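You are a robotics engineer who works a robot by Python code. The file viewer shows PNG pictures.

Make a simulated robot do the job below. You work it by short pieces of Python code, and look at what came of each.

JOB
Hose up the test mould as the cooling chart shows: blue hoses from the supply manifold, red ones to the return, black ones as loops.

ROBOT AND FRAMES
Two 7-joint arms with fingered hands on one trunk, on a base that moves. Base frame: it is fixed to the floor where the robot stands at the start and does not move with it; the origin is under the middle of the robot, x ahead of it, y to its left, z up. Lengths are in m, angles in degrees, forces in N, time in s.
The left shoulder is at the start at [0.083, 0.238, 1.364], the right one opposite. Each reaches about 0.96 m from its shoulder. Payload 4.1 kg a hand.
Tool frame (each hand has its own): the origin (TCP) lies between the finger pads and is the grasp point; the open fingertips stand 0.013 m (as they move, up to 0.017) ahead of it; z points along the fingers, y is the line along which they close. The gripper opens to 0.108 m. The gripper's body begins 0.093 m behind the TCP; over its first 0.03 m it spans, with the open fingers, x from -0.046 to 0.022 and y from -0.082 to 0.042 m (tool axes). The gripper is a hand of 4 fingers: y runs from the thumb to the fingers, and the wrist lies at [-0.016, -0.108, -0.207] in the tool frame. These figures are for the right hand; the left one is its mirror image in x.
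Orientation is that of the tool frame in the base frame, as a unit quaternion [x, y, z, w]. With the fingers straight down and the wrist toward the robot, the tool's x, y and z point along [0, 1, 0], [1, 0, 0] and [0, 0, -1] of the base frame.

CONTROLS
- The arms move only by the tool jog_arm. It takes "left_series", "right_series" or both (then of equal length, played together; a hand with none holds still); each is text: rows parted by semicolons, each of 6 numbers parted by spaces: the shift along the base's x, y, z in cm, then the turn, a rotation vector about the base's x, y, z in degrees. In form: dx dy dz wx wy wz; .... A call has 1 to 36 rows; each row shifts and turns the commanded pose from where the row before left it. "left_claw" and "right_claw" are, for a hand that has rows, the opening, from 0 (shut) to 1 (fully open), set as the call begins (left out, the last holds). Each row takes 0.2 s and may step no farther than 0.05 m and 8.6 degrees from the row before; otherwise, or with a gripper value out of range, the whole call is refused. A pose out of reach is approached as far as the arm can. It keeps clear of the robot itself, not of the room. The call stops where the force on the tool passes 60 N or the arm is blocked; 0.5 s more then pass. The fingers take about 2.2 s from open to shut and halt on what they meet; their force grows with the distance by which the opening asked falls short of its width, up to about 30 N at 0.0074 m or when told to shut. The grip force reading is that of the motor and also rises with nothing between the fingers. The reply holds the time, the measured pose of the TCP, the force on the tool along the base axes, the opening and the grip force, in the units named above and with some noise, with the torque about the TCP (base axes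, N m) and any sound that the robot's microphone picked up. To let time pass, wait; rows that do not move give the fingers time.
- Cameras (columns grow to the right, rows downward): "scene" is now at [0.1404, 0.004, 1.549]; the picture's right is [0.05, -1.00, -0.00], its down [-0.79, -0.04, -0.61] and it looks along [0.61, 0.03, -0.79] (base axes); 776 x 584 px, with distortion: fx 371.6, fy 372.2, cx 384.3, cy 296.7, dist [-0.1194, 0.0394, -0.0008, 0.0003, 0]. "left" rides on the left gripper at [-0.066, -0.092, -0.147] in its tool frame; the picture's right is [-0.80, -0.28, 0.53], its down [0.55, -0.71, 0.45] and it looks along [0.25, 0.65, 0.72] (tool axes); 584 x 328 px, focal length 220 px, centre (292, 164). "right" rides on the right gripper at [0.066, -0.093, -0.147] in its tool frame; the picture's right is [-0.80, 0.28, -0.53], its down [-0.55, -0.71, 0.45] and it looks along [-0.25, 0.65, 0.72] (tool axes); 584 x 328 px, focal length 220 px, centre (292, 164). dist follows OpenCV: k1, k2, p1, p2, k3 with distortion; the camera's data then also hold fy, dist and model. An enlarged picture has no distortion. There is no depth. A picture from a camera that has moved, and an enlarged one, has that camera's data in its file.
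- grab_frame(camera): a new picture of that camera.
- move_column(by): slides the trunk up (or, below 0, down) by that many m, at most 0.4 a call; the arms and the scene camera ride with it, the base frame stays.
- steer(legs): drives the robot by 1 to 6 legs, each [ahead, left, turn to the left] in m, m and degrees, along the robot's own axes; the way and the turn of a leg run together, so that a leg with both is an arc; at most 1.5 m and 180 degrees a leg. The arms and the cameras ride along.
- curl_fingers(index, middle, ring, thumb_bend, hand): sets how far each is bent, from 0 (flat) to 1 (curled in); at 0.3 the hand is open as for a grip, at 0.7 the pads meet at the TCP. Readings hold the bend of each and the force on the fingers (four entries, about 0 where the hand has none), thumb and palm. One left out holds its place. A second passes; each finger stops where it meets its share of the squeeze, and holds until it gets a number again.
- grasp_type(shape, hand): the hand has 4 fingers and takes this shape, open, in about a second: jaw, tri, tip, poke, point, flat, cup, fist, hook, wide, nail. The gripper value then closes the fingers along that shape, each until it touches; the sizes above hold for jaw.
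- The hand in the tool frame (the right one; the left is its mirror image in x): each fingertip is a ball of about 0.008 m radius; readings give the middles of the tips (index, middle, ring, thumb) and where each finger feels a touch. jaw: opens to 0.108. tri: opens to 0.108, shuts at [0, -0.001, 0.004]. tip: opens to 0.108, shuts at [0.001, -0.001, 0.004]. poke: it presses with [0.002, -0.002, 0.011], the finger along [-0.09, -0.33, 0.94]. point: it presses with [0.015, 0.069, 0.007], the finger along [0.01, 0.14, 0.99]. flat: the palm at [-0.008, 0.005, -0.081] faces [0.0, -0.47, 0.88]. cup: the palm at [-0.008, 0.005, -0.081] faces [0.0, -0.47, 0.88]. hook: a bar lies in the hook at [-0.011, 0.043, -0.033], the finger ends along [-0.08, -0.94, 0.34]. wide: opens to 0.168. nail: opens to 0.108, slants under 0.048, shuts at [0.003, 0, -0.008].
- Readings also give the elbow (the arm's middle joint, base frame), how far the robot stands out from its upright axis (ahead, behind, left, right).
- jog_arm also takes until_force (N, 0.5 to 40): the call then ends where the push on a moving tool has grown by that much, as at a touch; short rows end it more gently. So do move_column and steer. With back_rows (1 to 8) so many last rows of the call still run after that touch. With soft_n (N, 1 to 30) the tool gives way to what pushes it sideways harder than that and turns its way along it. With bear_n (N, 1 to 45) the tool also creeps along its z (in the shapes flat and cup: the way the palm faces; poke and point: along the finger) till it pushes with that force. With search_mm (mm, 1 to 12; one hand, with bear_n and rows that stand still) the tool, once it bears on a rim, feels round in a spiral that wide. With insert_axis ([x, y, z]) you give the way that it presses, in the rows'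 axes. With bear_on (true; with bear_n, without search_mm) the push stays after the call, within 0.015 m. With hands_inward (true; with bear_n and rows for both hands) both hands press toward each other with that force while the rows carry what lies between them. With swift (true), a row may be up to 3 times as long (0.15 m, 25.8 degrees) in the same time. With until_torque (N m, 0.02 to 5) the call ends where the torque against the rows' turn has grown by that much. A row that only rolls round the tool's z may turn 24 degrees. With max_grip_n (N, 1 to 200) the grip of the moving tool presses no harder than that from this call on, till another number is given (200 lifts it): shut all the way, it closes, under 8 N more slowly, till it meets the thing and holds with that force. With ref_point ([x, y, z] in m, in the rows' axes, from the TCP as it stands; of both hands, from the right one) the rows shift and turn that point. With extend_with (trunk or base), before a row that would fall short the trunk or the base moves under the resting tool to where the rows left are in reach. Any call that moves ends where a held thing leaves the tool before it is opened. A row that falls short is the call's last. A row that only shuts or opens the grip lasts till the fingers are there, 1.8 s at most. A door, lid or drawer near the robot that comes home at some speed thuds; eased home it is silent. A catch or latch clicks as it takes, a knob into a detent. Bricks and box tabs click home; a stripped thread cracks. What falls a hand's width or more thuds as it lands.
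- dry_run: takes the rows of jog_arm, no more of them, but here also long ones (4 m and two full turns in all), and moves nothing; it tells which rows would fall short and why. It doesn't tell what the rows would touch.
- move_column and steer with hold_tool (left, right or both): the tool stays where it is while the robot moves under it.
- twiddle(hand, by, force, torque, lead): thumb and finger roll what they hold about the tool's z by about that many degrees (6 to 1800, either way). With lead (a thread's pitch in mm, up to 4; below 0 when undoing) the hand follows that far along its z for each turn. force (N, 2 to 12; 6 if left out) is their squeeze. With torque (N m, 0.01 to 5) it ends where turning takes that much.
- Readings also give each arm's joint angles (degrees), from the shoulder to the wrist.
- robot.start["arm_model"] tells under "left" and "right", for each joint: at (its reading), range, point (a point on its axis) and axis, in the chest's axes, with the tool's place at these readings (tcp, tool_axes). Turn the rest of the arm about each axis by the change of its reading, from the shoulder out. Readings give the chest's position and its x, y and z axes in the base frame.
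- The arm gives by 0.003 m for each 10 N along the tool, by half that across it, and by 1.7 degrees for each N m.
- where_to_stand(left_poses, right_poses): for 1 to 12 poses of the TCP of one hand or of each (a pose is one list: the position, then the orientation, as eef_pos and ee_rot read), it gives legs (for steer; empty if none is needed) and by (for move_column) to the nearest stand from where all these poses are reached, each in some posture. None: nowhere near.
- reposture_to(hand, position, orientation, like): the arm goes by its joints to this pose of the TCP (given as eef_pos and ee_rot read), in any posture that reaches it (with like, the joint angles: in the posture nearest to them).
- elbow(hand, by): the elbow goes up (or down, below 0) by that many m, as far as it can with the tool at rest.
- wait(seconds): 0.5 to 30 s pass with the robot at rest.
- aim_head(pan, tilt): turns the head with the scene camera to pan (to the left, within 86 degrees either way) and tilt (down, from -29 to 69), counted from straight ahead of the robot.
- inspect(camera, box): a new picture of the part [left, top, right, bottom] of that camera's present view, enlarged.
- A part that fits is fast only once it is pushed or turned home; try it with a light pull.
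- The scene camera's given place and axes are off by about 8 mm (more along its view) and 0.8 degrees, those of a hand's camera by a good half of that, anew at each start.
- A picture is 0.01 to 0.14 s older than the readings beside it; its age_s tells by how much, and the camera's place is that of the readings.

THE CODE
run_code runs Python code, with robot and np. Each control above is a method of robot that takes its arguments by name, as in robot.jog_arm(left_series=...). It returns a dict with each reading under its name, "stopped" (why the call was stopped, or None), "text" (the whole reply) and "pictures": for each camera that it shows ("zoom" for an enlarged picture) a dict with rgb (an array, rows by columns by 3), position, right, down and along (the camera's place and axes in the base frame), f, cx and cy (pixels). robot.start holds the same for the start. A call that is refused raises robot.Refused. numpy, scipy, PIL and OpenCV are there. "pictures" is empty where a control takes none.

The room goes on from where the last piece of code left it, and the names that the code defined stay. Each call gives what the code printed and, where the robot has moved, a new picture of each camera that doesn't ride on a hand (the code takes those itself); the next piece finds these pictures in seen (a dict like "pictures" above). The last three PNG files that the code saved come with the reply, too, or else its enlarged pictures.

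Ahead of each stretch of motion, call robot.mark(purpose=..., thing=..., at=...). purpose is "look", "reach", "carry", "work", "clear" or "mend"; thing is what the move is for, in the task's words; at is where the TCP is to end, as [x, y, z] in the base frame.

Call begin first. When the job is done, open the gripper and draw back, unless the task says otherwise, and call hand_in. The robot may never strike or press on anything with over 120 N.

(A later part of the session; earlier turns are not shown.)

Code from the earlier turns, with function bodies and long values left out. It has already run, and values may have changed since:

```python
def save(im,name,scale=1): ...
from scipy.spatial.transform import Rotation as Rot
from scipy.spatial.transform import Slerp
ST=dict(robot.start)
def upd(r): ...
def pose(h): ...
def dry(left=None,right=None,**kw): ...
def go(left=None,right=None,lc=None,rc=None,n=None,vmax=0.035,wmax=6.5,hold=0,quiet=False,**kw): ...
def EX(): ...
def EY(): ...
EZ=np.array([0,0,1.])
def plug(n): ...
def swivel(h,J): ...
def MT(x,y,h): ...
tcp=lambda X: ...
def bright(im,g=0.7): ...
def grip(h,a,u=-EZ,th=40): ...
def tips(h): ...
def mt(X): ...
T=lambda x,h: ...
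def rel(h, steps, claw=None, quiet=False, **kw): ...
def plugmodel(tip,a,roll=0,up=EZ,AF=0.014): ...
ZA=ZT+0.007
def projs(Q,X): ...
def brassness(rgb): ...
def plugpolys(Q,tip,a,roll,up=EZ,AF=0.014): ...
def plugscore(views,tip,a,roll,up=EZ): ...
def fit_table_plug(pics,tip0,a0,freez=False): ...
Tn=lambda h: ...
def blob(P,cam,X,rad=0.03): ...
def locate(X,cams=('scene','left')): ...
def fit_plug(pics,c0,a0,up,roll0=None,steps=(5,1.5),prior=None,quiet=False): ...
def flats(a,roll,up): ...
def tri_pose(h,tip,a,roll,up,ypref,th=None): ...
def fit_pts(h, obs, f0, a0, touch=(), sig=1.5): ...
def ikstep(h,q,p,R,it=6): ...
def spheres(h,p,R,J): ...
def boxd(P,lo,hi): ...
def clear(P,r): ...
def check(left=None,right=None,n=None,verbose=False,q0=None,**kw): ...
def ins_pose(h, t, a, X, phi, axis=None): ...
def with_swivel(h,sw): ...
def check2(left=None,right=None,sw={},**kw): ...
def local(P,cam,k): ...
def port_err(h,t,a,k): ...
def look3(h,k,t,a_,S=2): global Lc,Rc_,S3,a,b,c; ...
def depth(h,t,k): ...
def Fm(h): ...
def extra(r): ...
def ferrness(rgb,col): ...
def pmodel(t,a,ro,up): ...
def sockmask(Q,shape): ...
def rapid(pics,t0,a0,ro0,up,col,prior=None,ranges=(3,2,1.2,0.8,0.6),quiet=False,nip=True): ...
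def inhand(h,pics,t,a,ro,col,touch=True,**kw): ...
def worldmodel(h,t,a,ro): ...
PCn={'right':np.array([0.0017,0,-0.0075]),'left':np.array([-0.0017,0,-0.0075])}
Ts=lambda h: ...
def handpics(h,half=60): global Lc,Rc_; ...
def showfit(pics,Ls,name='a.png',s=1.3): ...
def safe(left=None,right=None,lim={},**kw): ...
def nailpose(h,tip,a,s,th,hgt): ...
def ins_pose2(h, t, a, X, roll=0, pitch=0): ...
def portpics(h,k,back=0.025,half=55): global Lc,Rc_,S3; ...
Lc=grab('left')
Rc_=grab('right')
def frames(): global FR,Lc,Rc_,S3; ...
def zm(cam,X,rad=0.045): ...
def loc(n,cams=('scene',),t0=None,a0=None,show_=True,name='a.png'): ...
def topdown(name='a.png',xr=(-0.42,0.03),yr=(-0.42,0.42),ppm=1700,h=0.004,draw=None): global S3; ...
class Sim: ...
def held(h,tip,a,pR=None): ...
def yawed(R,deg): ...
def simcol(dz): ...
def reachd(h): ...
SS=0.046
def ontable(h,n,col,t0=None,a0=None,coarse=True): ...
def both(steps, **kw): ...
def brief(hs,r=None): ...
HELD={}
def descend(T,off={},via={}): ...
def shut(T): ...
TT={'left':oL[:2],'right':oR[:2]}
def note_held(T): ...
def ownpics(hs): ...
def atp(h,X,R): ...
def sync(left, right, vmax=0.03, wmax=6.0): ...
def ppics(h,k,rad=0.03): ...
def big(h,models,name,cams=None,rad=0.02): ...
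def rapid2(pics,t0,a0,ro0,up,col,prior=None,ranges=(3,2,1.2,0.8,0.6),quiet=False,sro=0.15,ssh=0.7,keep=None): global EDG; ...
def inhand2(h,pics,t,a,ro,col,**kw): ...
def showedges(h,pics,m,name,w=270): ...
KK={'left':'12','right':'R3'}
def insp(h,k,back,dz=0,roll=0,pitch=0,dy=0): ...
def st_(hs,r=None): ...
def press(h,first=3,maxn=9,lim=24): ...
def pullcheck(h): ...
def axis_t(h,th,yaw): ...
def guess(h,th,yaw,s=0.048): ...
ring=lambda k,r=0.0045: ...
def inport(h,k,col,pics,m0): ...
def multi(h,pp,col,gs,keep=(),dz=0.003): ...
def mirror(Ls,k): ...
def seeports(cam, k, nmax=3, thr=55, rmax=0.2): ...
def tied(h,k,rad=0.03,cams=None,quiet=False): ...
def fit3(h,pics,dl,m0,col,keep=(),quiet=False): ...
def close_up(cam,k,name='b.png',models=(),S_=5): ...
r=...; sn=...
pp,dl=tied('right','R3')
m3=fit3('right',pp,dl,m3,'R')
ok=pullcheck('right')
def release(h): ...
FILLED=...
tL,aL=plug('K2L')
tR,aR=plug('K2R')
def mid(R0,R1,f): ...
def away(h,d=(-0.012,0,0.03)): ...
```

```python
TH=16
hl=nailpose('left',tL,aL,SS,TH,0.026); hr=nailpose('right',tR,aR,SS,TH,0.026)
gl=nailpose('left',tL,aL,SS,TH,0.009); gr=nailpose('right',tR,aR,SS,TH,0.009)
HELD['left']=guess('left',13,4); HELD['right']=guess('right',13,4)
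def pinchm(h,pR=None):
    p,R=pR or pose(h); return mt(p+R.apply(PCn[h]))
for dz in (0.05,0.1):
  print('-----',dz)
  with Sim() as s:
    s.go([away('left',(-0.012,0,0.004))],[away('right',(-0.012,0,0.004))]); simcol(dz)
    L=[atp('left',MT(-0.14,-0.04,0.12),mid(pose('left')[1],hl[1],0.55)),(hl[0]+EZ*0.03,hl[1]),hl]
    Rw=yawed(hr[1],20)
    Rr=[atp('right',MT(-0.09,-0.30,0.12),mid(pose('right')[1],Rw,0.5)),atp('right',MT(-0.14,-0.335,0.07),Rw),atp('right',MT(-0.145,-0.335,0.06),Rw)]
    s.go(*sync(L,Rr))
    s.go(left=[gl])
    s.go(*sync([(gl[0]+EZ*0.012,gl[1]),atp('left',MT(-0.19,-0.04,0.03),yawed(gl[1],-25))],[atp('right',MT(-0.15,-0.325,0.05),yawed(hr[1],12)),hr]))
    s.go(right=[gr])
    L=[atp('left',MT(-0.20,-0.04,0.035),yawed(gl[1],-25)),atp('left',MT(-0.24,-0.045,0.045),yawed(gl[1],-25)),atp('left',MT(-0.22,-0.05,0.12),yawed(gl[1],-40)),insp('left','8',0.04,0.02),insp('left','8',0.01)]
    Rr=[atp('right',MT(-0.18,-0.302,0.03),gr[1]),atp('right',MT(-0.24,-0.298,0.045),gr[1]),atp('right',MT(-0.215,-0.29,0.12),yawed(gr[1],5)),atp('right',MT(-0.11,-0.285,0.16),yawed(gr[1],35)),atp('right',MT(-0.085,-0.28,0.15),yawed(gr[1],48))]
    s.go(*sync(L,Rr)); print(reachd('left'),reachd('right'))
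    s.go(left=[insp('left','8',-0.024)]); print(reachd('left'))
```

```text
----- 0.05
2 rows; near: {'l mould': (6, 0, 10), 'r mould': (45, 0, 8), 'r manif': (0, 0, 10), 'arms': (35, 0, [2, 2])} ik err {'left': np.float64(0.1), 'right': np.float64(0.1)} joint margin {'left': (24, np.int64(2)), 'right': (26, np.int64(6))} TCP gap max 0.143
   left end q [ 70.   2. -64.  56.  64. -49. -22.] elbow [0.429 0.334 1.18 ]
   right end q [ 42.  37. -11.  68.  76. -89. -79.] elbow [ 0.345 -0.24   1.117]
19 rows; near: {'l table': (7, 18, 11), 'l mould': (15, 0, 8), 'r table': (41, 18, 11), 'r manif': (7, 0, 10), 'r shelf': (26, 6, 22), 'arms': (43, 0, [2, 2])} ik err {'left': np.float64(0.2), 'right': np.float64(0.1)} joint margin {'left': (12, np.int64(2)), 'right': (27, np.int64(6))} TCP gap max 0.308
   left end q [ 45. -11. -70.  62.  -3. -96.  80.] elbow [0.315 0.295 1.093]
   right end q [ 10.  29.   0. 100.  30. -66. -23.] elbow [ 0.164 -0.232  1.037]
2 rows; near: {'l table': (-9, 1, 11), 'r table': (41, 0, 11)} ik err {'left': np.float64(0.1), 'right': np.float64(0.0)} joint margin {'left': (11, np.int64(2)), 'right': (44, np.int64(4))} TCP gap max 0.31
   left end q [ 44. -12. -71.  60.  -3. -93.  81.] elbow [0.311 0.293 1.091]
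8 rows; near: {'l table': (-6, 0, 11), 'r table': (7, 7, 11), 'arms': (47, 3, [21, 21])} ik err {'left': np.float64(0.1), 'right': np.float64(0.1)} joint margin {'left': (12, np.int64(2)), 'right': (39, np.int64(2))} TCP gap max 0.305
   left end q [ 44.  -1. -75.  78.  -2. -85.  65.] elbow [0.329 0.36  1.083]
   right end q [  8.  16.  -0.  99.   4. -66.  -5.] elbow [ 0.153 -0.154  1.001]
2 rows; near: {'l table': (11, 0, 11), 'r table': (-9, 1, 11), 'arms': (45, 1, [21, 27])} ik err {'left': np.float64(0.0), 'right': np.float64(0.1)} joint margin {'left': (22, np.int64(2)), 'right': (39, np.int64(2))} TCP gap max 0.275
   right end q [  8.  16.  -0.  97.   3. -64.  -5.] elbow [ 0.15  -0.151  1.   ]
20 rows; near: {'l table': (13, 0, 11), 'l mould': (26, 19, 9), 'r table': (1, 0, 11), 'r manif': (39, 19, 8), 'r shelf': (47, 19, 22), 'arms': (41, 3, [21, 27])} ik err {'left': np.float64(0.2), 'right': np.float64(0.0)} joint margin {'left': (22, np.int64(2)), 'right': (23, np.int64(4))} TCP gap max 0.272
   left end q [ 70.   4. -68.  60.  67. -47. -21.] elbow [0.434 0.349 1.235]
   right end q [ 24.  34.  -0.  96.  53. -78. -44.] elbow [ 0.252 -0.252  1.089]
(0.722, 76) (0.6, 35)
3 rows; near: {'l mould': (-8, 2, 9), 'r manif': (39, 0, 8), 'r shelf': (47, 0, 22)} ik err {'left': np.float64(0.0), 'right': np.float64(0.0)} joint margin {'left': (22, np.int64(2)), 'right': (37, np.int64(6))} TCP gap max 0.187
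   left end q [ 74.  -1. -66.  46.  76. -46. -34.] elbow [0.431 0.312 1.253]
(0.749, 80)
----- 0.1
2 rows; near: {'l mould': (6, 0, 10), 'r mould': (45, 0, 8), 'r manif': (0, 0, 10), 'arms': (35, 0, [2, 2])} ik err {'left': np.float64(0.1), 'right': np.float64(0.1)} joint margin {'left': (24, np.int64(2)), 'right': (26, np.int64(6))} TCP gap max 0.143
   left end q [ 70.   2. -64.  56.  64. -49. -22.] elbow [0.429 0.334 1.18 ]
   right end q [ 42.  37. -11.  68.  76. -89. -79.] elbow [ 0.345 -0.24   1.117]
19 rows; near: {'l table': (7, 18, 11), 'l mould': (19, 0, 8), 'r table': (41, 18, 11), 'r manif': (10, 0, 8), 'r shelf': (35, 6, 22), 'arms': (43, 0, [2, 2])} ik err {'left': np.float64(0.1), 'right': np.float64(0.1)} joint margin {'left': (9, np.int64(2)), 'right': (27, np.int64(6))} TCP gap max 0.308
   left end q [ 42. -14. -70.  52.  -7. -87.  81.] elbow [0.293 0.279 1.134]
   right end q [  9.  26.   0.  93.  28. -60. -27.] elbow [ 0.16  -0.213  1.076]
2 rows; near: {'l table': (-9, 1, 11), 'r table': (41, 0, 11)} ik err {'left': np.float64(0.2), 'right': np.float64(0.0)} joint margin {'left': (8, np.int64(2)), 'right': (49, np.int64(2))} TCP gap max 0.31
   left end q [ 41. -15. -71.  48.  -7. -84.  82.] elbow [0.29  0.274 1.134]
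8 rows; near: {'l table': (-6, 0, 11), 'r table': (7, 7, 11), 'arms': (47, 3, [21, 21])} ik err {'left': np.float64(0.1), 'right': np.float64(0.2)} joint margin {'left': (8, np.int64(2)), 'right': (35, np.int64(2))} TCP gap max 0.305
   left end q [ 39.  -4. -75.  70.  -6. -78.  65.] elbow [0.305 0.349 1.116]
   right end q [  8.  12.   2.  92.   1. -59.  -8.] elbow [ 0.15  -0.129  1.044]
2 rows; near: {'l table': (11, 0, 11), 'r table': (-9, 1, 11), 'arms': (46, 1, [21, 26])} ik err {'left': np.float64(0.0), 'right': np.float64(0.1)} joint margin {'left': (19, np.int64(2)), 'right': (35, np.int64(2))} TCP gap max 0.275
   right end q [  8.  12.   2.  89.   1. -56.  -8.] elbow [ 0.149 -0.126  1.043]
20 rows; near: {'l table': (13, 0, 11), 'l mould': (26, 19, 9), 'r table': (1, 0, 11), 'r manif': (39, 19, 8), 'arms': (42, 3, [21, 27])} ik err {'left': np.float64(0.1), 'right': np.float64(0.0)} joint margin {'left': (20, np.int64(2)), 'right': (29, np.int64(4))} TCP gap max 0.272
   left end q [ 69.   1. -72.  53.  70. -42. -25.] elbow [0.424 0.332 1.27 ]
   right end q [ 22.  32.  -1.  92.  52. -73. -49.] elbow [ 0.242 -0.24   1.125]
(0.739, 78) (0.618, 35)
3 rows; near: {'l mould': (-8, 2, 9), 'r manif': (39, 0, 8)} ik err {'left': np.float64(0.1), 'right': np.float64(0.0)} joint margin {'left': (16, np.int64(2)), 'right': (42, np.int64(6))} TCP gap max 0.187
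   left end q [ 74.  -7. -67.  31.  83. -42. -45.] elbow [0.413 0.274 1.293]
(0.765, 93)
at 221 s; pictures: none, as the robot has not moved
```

```python
robot.mark(purpose='clear',thing='red hose plugs',at=[float(v) for v in away('right',(-0.012,0,0.054))[0]])
r=go([away('left',(-0.012,0,0.004))],[away('right',(-0.012,0,0.004))],lc=0.2,rc=0.2,quiet=True)
r=upd(robot.move_column(by=0.05)); print(r['stopped'])
robot.mark(purpose='reach',thing='black hose, left plug',at=[float(v) for v in gl[0]])
Rw=yawed(hr[1],20)
L=[atp('left',MT(-0.145,-0.04,0.12),mid(pose('left')[1],hl[1],0.55)),(hl[0]+EZ*0.035-EX()*0.006,hl[1]),(*hl,0.012)]
Rr=[atp('right',MT(-0.09,-0.295,0.12),mid(pose('right')[1],Rw,0.5)),atp('right',MT(-0.14,-0.335,0.07),Rw),atp('right',MT(-0.145,-0.335,0.06),Rw)]
L,Rr=sync(L,Rr); safe(L,Rr); dry(L,Rr)
r=go(L,Rr,quiet=True); brief(TT,r); print(r['right_elbow'],r['left_joint angles'])
def ontable(h,n,col,t0=None,a0=None,coarse=False):
    t,a=plug(n) if t0 is None else (t0,a0)
    z=zm(h,t-a*0.04,0.035); pics=[(z,h)]
    if coarse: t,a=fit_table_plug(pics,t,a)
    pr=lambda t_,a_,r_:[(t_[2]-a_[2]*0.027-ZA)/0.0002,a_[2]/0.004,np.cross(a,a_)[2]/(0.1 if coarse else 0.015)]
    t2,a2,ro=rapid2(pics,t,a,0,EZ,col,prior=pr,ssh=0.05,sro=0.08)
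    print(n,'pinch pt',(mt(t2-a2*0.046)*1000).round(1),'yaw %.1f'%np.degrees(np.arctan2(a2@EY(),a2@EX())),' before',(mt(plug(n)[0]-plug(n)[1]*0.046)*1000).round(1))
    return t2,a2,ro,pics
frames(); oL=ontable('left','K2L','K'); showfit(oL[3],plugmodel(*oL[:3]),'a.png',2); save(np.vstack([bright(Lc['rgb']),bright(Rc_['rgb'])]),'c.png',1.7)
```

```text
None
21 rows; near: {'l table': (7, 20, 11), 'l mould': (16, 0, 8), 'r table': (41, 20, 11), 'r manif': (6, 0, 10), 'r shelf': (27, 6, 22), 'arms': (45, 0, [2, 2])} ik err {'left': np.float64(0.2), 'right': np.float64(0.1)} joint margin {'left': (12, np.int64(2)), 'right': (27, np.int64(6))} TCP gap max 0.308
   left end q [ 45. -11. -70.  63.  -3. -96.  79.] elbow [0.316 0.296 1.094]
   right end q [ 10.  29.   0. 100.  29. -66. -23.] elbow [ 0.165 -0.231  1.037]
21 rows: every row is in reach
left fingertips at the last pose, as now bent (base frame): [[0.588, 0.046, 0.887], [0.563, 0.041, 0.931], [0.556, 0.055, 0.944], [0.549, 0.042, 0.887]]
right fingertips at the last pose, as now bent (base frame): [[0.633, -0.242, 0.922], [0.61, -0.252, 0.965], [0.613, -0.266, 0.979], [0.6, -0.259, 0.922]]
  left pinch [-181.4  -35.7   28. ] h i/t 28.1 27.9 F [ 0.2 -0.6 -0.2] w 0.0226 ff [0.0, 0.0, 0.0, 0.1, 0.1, 0.0]
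  right pinch [-146.6 -333.5   63.3] h i/t 63.7 62.9 F [-0.1  0.4  0.7] w 0.0214 ff [0.1, 0.1, 0.0, 0.1, 0.0, 0.0]
  t 227.6 None []
[0.1619, -0.2299, 1.0398] [56.2, -5.6, -86.1, 67.3, 16.8, -95.4, 93.9]
  edges [('left', 41, 14, 0)] moved [ 0.2  2.2  0.   0.   0.2 -0.4] shifts [-0. -0.] sd mm [0.2 0.3 0.2] deg [0.2 0.5]
K2L pinch pt [-179.5  -36.3    7. ] yaw 93.6  before [-179.8  -38.5    7. ]
at 228 s; pictures: scene, a.png, c.png
```

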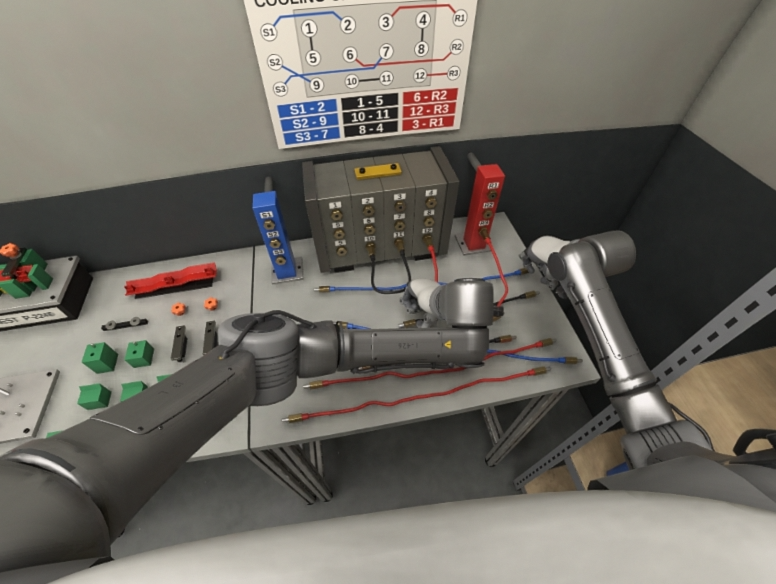

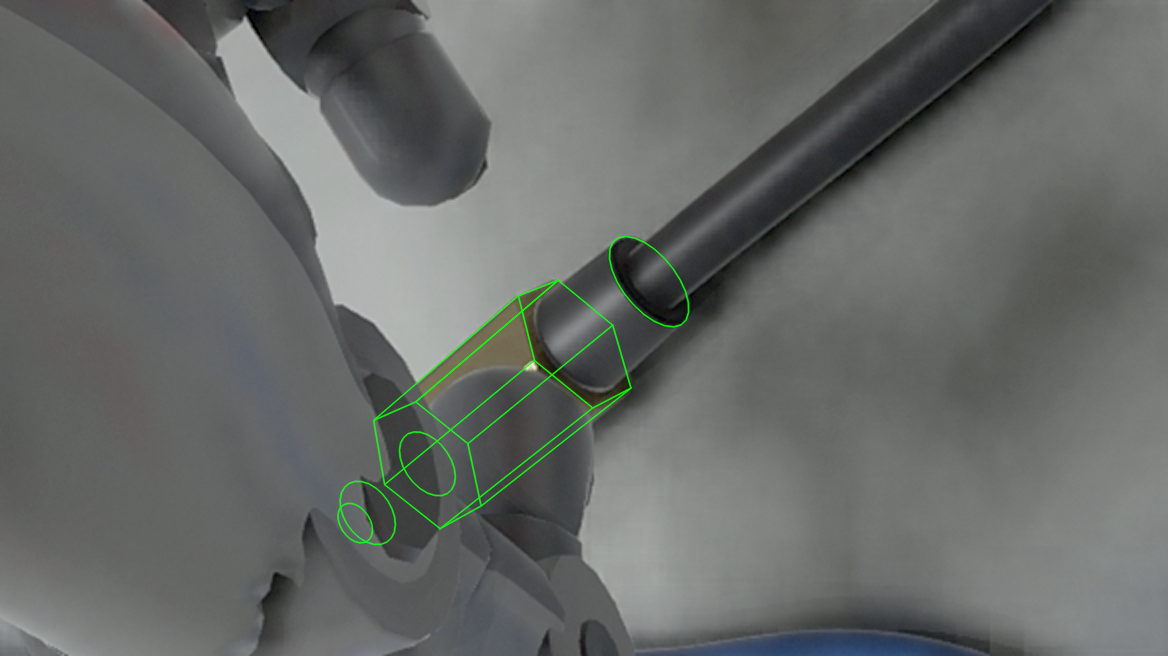

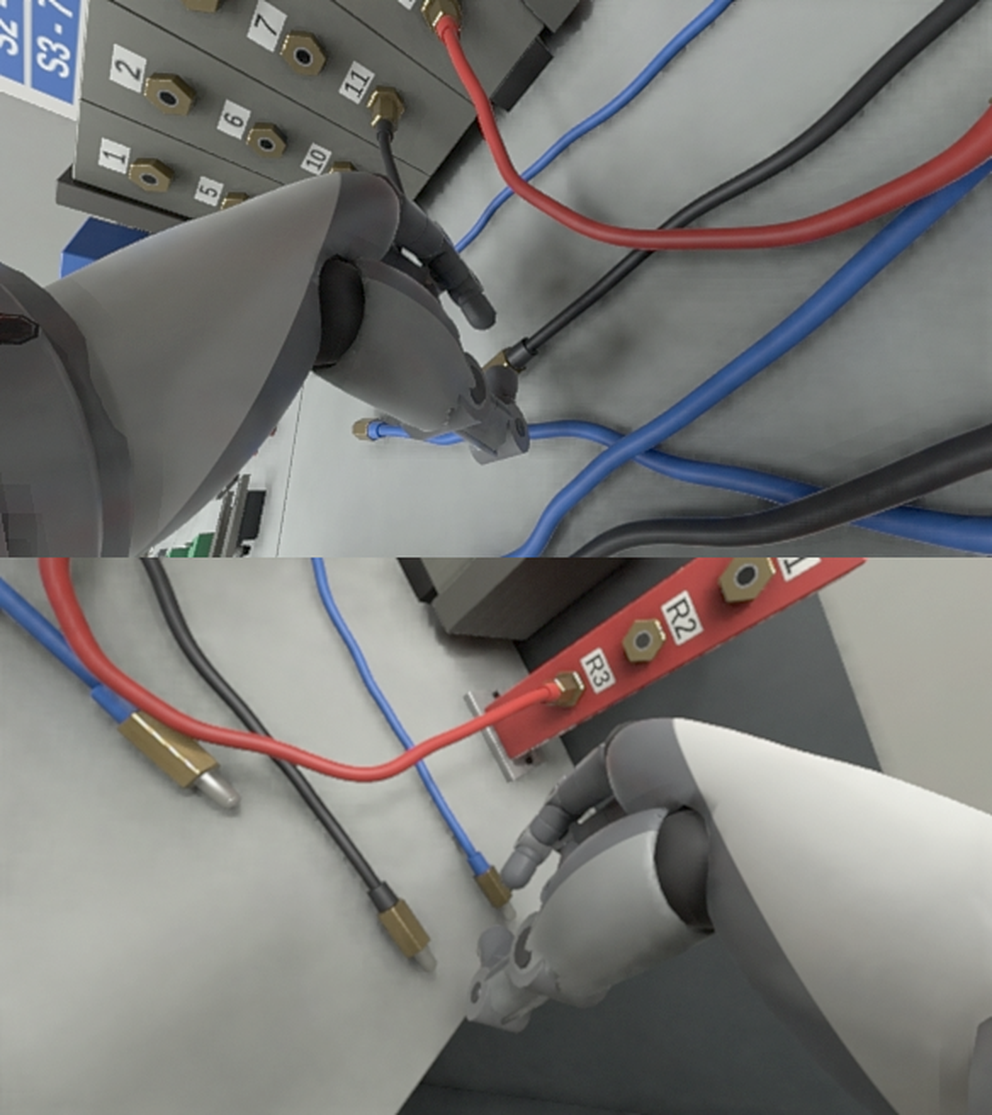

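```python
def shut(T,g=20):
    r=both({h:[(0,0,0)]*3 for h in T},**{h+'_claw':0 for h in T},max_grip_n=8,bear_n=3); brief(T,r)
    r=both({h:[(0,0,0)]*2 for h in T},**{h+'_claw':0 for h in T},max_grip_n=g); brief(T,r)
def note_held(T):
    for h,(t,a) in T.items():
        p,R=pose(h); i,th=tips(h); m=(i+th)/2; n=np.cross(EZ,a); t2=t+n*((m-t)@n); s=(t2-m)@a; t2=t2+a*max(0.048-s,0)
        HELD[h]=[*held(h,t2,a),np.pi/2]; print(h,'s',round(s,4),'held',HELD[h][0].round(4),HELD[h][1].round(3),'touch',ST.get(h+'_touch'))
T1={'left':oL[:2]}; descend(T1)
if max(mt(tips('left')[0])[2],mt(tips('left')[1])[2])>0.0125: raise RuntimeError('nails stand high')
shut(T1); note_held(T1)
robot.mark(purpose='reach',thing='black hose, right plug',at=[float(v) for v in gr[0]])
p,R=pose('left'); RL0=R
L=[(p+EZ*0.005,R,0.004),(p+EZ*0.014,R,0.008),atp('left',MT(-0.187,-0.039,0.03),yawed(R,-25))]
Rr=[pose('right'),atp('right',MT(-0.147,-0.33,0.058),yawed(hr[1],17)),(hr[0]+EZ*0.004,hr[1])]
L,Rr=sync(L,Rr,wmax=5); safe(L,Rr,lim={'table':-12})
r=go(L,Rr,lc=0,rc=0.2,quiet=True,wmax=5); brief(TT,r)
frames(); oR=ontable('right','K2R','K',coarse=True); showfit(oR[3],plugmodel(*oR[:3]),'a.png',2); showfit(ownpics(['left']),worldmodel('left',*HELD['left']),'b.png',2)
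```

```text
left pinch [-181.2  -37.3    9.1] h i/t 8.9 9.2 F [-0.2 -0.6  2. ] w 0.0219 ff [0.0, 0.0, 0.0, 0.0, 1.9, 0.0]
  t 229.3 stopped in row 5 (left hand): the force on the tool changed by as much as was asked; the commanded pose now lies on the row's line, as far along as the tool got ["stopped in row 5 (left hand): the force on the tool changed by as much as was asked; the commanded pose now lies on the row's line, as far along as the tool got"]
  left pinch [-181.1  -37.3    9.1] h i/t 8.9 9.2 F [-0.6 -0.1  1.8] w 0.0219 ff [0.0, 0.0, 0.1, 0.1, 2.1, 0.0]
  t 229.8 None []
  left pinch [-180.5  -39.2    8.5] h i/t 8.8 8.2 F [0.  1.  2.5] w 0.0086 ff [7.0, 0.0, 0.1, 0.1, 8.3, 0.0]
  t 231.3 None []
  left pinch [-180.6  -38.5    7.8] h i/t 7.4 8.2 F [-0.1 -0.2  1.8] w 0.0066 ff [11.7, 0.0, 0.0, 0.1, 13.0, 0.0]
  t 232.2 None []
left s 0.0481 held [0.0441 0.0011 0.0057] [0.962 0.028 0.272] touch [[-0.0019, 0.0053, -0.0066], None, None, [-0.0019, -0.0055, -0.0057]]
11 rows; near: {'l table': (-9, 0, 11), 'r table': (11, 10, 11)} ik err {'left': np.float64(0.1), 'right': np.float64(0.2)} joint margin {'left': (18, np.int64(2)), 'right': (39, np.int64(2))} TCP gap max 0.309
   left end q [ 63.   5. -97.  83.  20. -81.  87.] elbow [0.408 0.367 1.179]
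   right end q [  9.  16.   0.  99.   4. -67.  -5.] elbow [ 0.155 -0.154  1.002]
  left pinch [-187.8  -39.5   29.9] h i/t 29.1 30.8 F [ 0.3  0.4 -0.5] w 0.0043 ff [8.2, 0.0, 0.1, 0.0, 9.2, 0.0]
  right pinch [-158.3 -307.5   29.8] h i/t 30.4 29.3 F [ 0.1 -0.5  0. ] w 0.0214 ff [0.1, 0.0, 0.0, 0.1, 0.0, 0.0]
  t 235.3 None []
plug centre [-0.1576 -0.3176  0.007 ] yaw -71.3 score -72
  edges [('right', 57, 19, 0)] moved [ 0.6 -0.9  0.  -0.   3.1 -1.4] shifts [ 0. -0.] sd mm [0.2 0.3 0.2] deg [0.2 0.4]
K2R pinch pt [-162.6 -300.4    7. ] yaw -76.6  before [-160.4 -305.5    7. ]
at 235 s; pictures: scene, a.png, b.png
```

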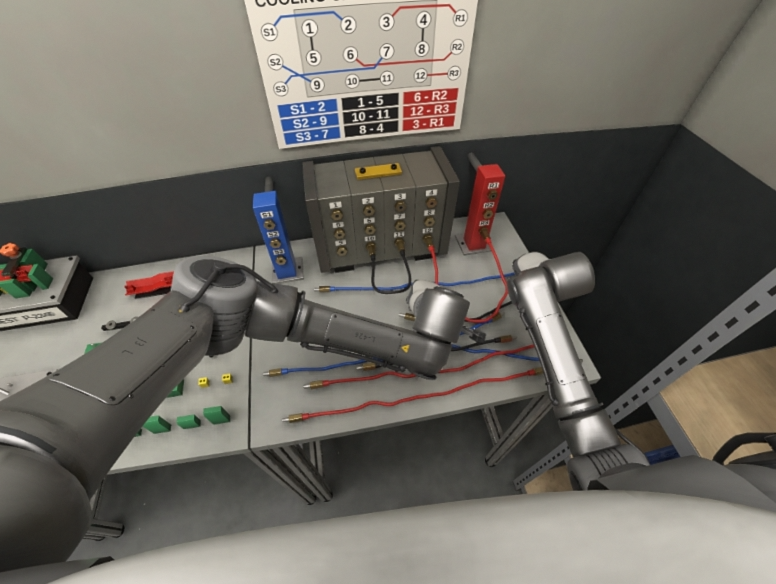

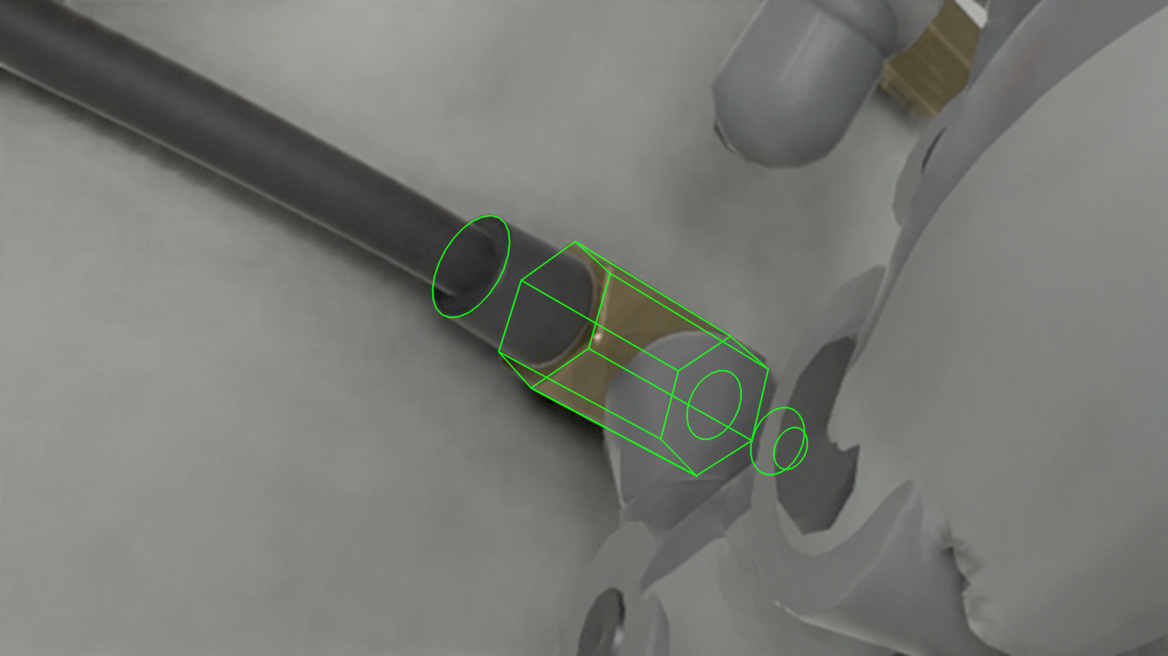

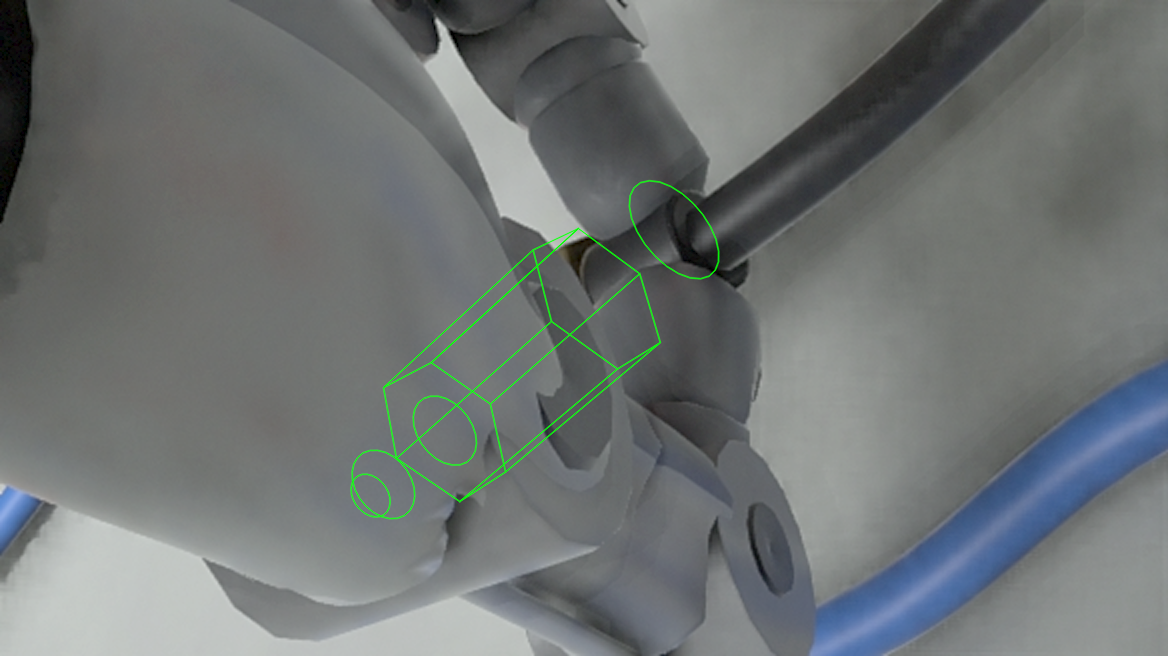

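```python
def ontable(h,n,col,t0=None,a0=None,syaw=0.015,it=1):
    t,a=plug(n) if t0 is None else (t0,a0)
    z=zm(h,t-a*0.04,0.035); pics=[(z,h)]
    for i in range(it):
        pr=lambda t_,a_,r_:[(t_[2]-a_[2]*0.027-ZA)/0.0002,a_[2]/0.004,np.cross(a,a_)[2]/syaw]
        t2,a2,ro=rapid2(pics,t,a,0,EZ,col,prior=pr,ssh=0.05,sro=0.08); t,a=t2,a2
    print(n,'pinch pt',(mt(t2-a2*0.046)*1000).round(1),'yaw %.1f roll %.0f'%(np.degrees(np.arctan2(a2@EY(),a2@EX())),np.degrees(ro)),' before',(mt(plug(n)[0]-plug(n)[1]*0.046)*1000).round(1))
    return t2,a2,ro,pics
oR=ontable('right','K2R','K',*oR[:2],syaw=0.1,it=3); showfit(oR[3],plugmodel(*oR[:3]),'a.png',2)
save(bright(oR[3][0][0]['rgb'],0.55),'b.png',2)
```

```text
edges [('right', 46, 17, 0)] moved [ 0.2 -0.  -0.   0.  -0.2  0.4] shifts [ 0. -0.] sd mm [0.2 0.2 0.2] deg [0.2 0.6]
  edges [('right', 45, 18, 0)] moved [ 0.  -0.  -0.   0.   0.1  0.5] shifts [ 0. -0.] sd mm [0.2 0.2 0.2] deg [0.2 0.6]
  edges [('right', 49, 18, 0)] moved [ 0.  -0.   0.  -0.  -0.   0.4] shifts [ 0. -0.] sd mm [0.2 0.2 0.2] deg [0.2 0.6]
K2R pinch pt [-162.4 -300.5    7. ] yaw -76.3 roll 2  before [-160.4 -305.5    7. ]
at 235 s; pictures: a.png, b.png
```

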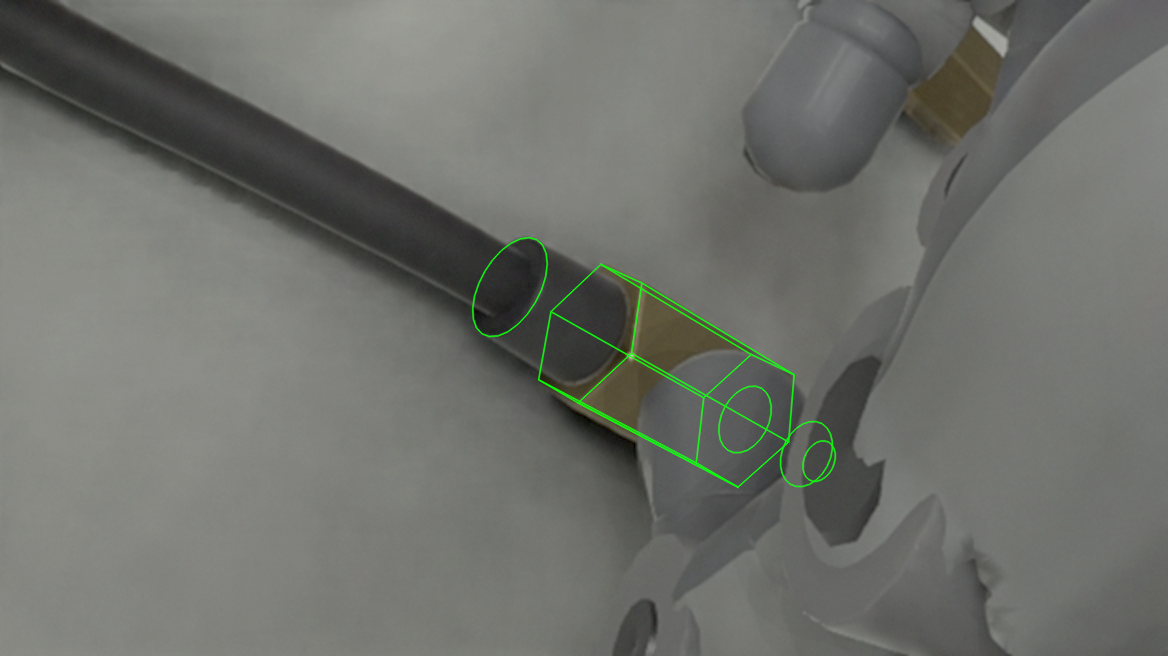

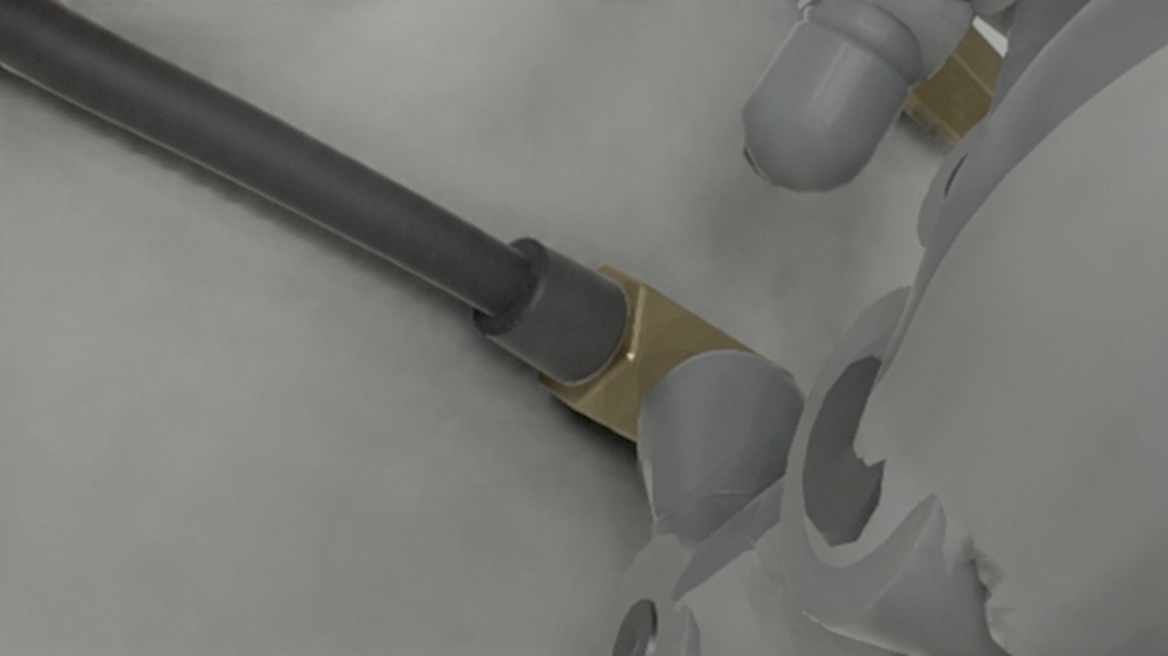

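```python
T1={'right':oR[:2]}; pv,Rv=nailpose('right',*oR[:2],SS,TH,0.022)
descend(T1,via={'right':[(pv,Rv,0.008)]})
if max(mt(tips('right')[0])[2],mt(tips('right')[1])[2])>0.0125: raise RuntimeError('nails stand high')
shut(T1); note_held(T1); brief(TT); print(ST['right_fingertips'])
showfit(ownpics(['left','right']),worldmodel('left',*HELD['left'])+worldmodel('right',*HELD['right']),'b.png',1.4)
KK={'left':'8','right':'4'}
HELD['left']=guess('left',13,4)
Rl=pose('left')[1]; RR0=pose('right')[1]; p=pose('right')[0]
yawof=lambda h:np.degrees(np.arctan2(*(lambda A:(A@EY(),A@EX()))(pose(h)[1].apply(HELD[h][1]))))
print(yawof('left'),yawof('right'))
L=[pose('left'),atp('left',MT(-0.205,-0.04,0.035),Rl),atp('left',MT(-0.24,-0.045,0.045),Rl),atp('left',MT(-0.225,-0.055,0.12),yawed(Rl,-12)),insp('left','8',0.05,0.02),(*insp('left','8',0.014,0.002),0.02),(*insp('left','8',0.01),0.005)]
Rr=[(p+EZ*0.008,RR0,0.005),atp('right',MT(-0.19,-0.297,0.03),RR0),atp('right',MT(-0.24,-0.294,0.045),RR0),atp('right',MT(-0.22,-0.287,0.12),yawed(RR0,5)),atp('right',MT(-0.12,-0.28,0.16),yawed(RR0,32)),atp('right',MT(-0.085,-0.275,0.15),yawed(RR0,45)),atp('right',MT(-0.083,-0.275,0.15),yawed(RR0,45))]
L,Rr=sync(L,Rr,vmax=0.025); safe(L,Rr,lim={'table':-12})
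```

```text
right pinch [-164.6 -300.5   11.9] h i/t 12.4 11.5 F [-0.9  0.3  2.1] w 0.022 ff [0.1, 0.0, 0.1, 0.0, 2.2, 0.1]
  t 236.8 None []
  right pinch [-164.5 -300.4   11.8] h i/t 12.3 11.4 F [ 0.1 -1.6  3.7] w 0.0219 ff [0.0, 0.0, 0.0, 0.0, 3.4, 0.0]
  t 237.4 None []
  right pinch [-164.3 -298.     8.8] h i/t 8.8 8.8 F [-1.2  0.4  2.2] w 0.0091 ff [6.6, 0.0, 0.0, 0.0, 9.6, 0.0]
  t 238.9 None []
  right pinch [-164.4 -297.4    9.7] h i/t 9.6 9.7 F [-0.7  0.6  2.7] w 0.0076 ff [17.0, 0.0, 0.0, 0.1, 18.8, 0.0]
  t 239.8 None []
right s 0.0494 held [-0.0436  0.0005  0.0061] [-0.961  0.023  0.276] touch [[0.0025, 0.006, -0.007], None, None, [0.002, -0.0046, -0.0072]]
  left pinch [-187.9  -39.6   29.9] h i/t 29.1 30.8 F [ 0.3  0.2 -0.6] w 0.0043 ff [8.3, 0.0, 0.0, 0.0, 9.1, 0.1]
  right pinch [-164.4 -297.4    9.7] h i/t 9.6 9.7 F [-0.7  0.6  2.7] w 0.0076 ff [17.0, 0.0, 0.0, 0.1, 18.8, 0.0]
[[0.0045, 0.0097, -0.0099], [-0.0095, -0.0023, -0.0627], [-0.0274, -0.006, -0.07], [0.0019, -0.0107, -0.0102]]
65.88661208221056 -76.33847540448767
25 rows; near: {'l table': (11, 0, 11), 'l mould': (25, 24, 9), 'r table': (-9, 0, 11), 'r manif': (39, 24, 8), 'r shelf': (32, 24, 22)} ik err {'left': np.float64(0.1), 'right': np.float64(0.1)} joint margin {'left': (27, np.int64(2)), 'right': (22, np.int64(4))} TCP gap max 0.269
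   left end q [  89.    6. -101.   59.   99.  -25.  -18.] elbow [0.453 0.328 1.339]
   right end q [ 26.  38.  -3.  93.  60. -77. -50.] elbow [ 0.257 -0.266  1.107]
at 240 s; pictures: scene, b.png
```

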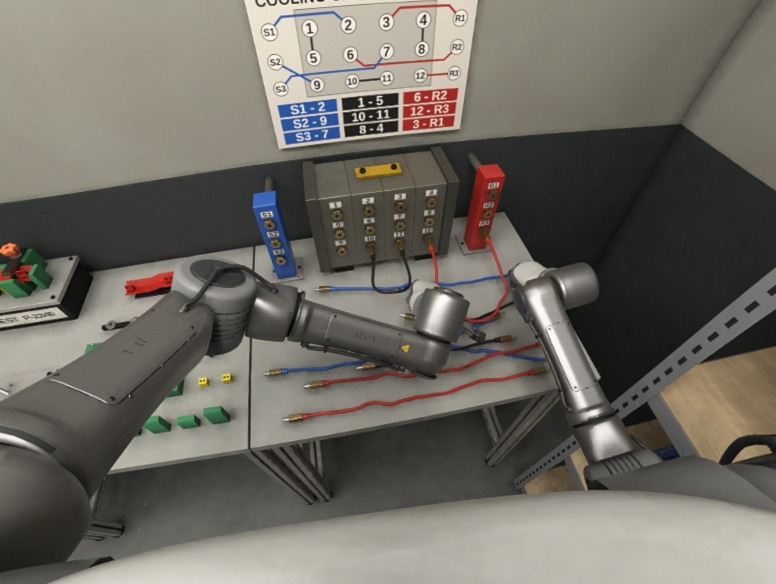

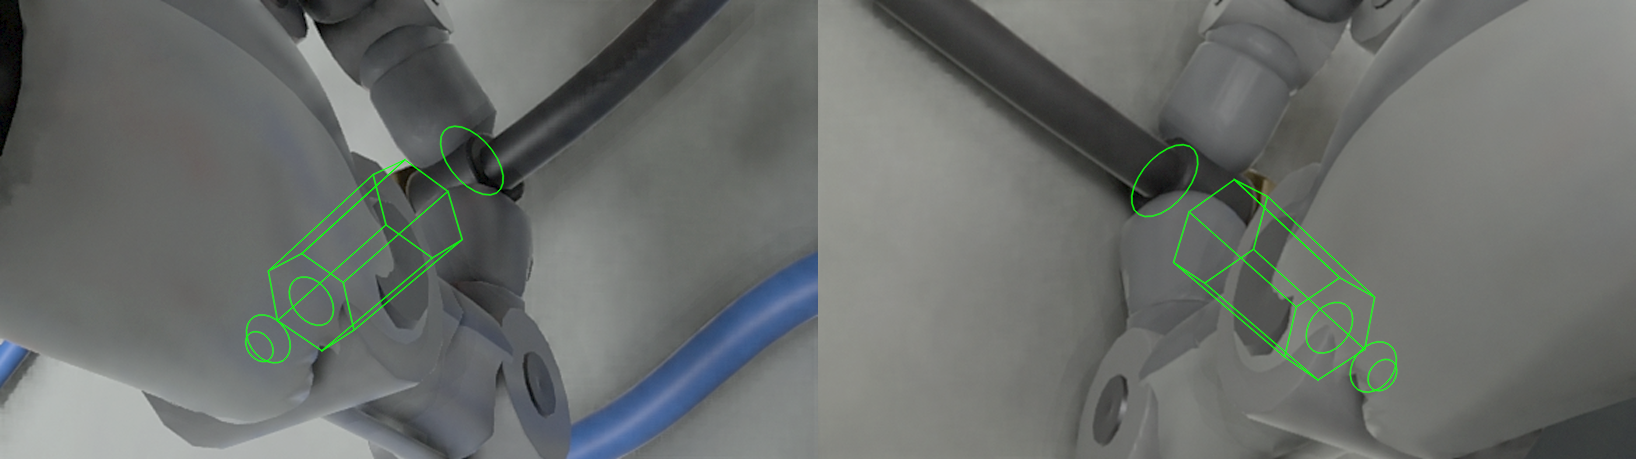

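```python
robot.mark(purpose='carry',thing='black hose to port 8',at=[float(v) for v in insp('left','8',0.01)[0]])
r=go(L,Rr,lc=0,rc=0,quiet=True,vmax=0.025); brief(TT,r); print(r['right_elbow'],r['left_elbow'],ST['left_fingertips'],ST['right_fingertips'])
def measure(h,col,gs=None,keep=None,name='a.png',cams=None):
    o='left' if h=='right' else 'right'; frames(); pp,dl=tied(h,KK[h],cams=cams); keep=(o,) if keep is None else keep
    m=HELD[h]
    if gs:
        import io,contextlib
        best=None
        for g in [None]+list(gs):
            m0=HELD[h] if g is None else guess(h,*g)
            m_=fit3(h,pp,dl,m0,col,keep=keep,quiet=True); n=sum(len(e) for e in EDG)
            if best is None or n>best[0]: best=(n,m_)
        m=best[1]
    m=fit3(h,pp,dl,m,col,keep=keep); port_err(h,*m[:2],KK[h]); showedges(h,pp,m,name); return m
mL=measure('left','K',gs=[(8,4),(18,4),(10,-2),(10,9)])
save(np.vstack([bright(Lc['rgb']),bright(Rc_['rgb'])]),'c.png',1.7)
```

```text
left pinch [ -57.4 -103.8  136.3] h i/t 135.7 137.0 F [ 0.1 -0.9  0.2] w 0.0021 ff [9.2, 0.0, 0.0, 0.0, 9.5, 0.0]
  right pinch [ -82.5 -274.1  149.9] h i/t 149.7 150.1 F [ 0.1  0.5 -0.7] w 0.0037 ff [8.6, 0.1, 0.1, 0.1, 8.9, 0.0]
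  t 246.2 None []
[0.2538, -0.2679, 1.105] [0.4562, 0.3336, 1.3391] [[-0.0034, 0.0096, -0.0067], [0.0089, -0.0024, -0.0636], [0.0269, -0.0044, -0.0712], [-0.0022, -0.0104, -0.0076]] [[0.0029, 0.0105, -0.007], [-0.009, -0.0019, -0.0625], [-0.0281, -0.0048, -0.0713], [0.0022, -0.0109, -0.0082]]
  tie left [('4', [0.2, -0.6, 1.1], 78)]
  tie right []
  tie scene [('6', [0.2, 0.0, 0.2], 72), ('R2', [0.2, -0.1, 0.2], 63), ('R1', [0.2, -0.1, 0.3], 83)]
  edges [('left', 4, 15, 0), ('right', 18, 18, 3), ('scene', 28, 21, 0)] moved [-0.  -0.  -0.   0.1  0.1 -0. ] shifts [-0.2 -0.1 -0.2  0.  -0.1 -0. ] sd mm [0.4 0.3 0.4] deg [0.4 0.5]
  left tip [0.0432 0.0048 0.0049] theta 10.4 yaw 4.6 roll 87.4
tip rel port (mm) [-9.6 -0.5  0.2] axis yaw,pitch [-0.5  2.6]
at 246 s; pictures: scene, a.png, c.png
```

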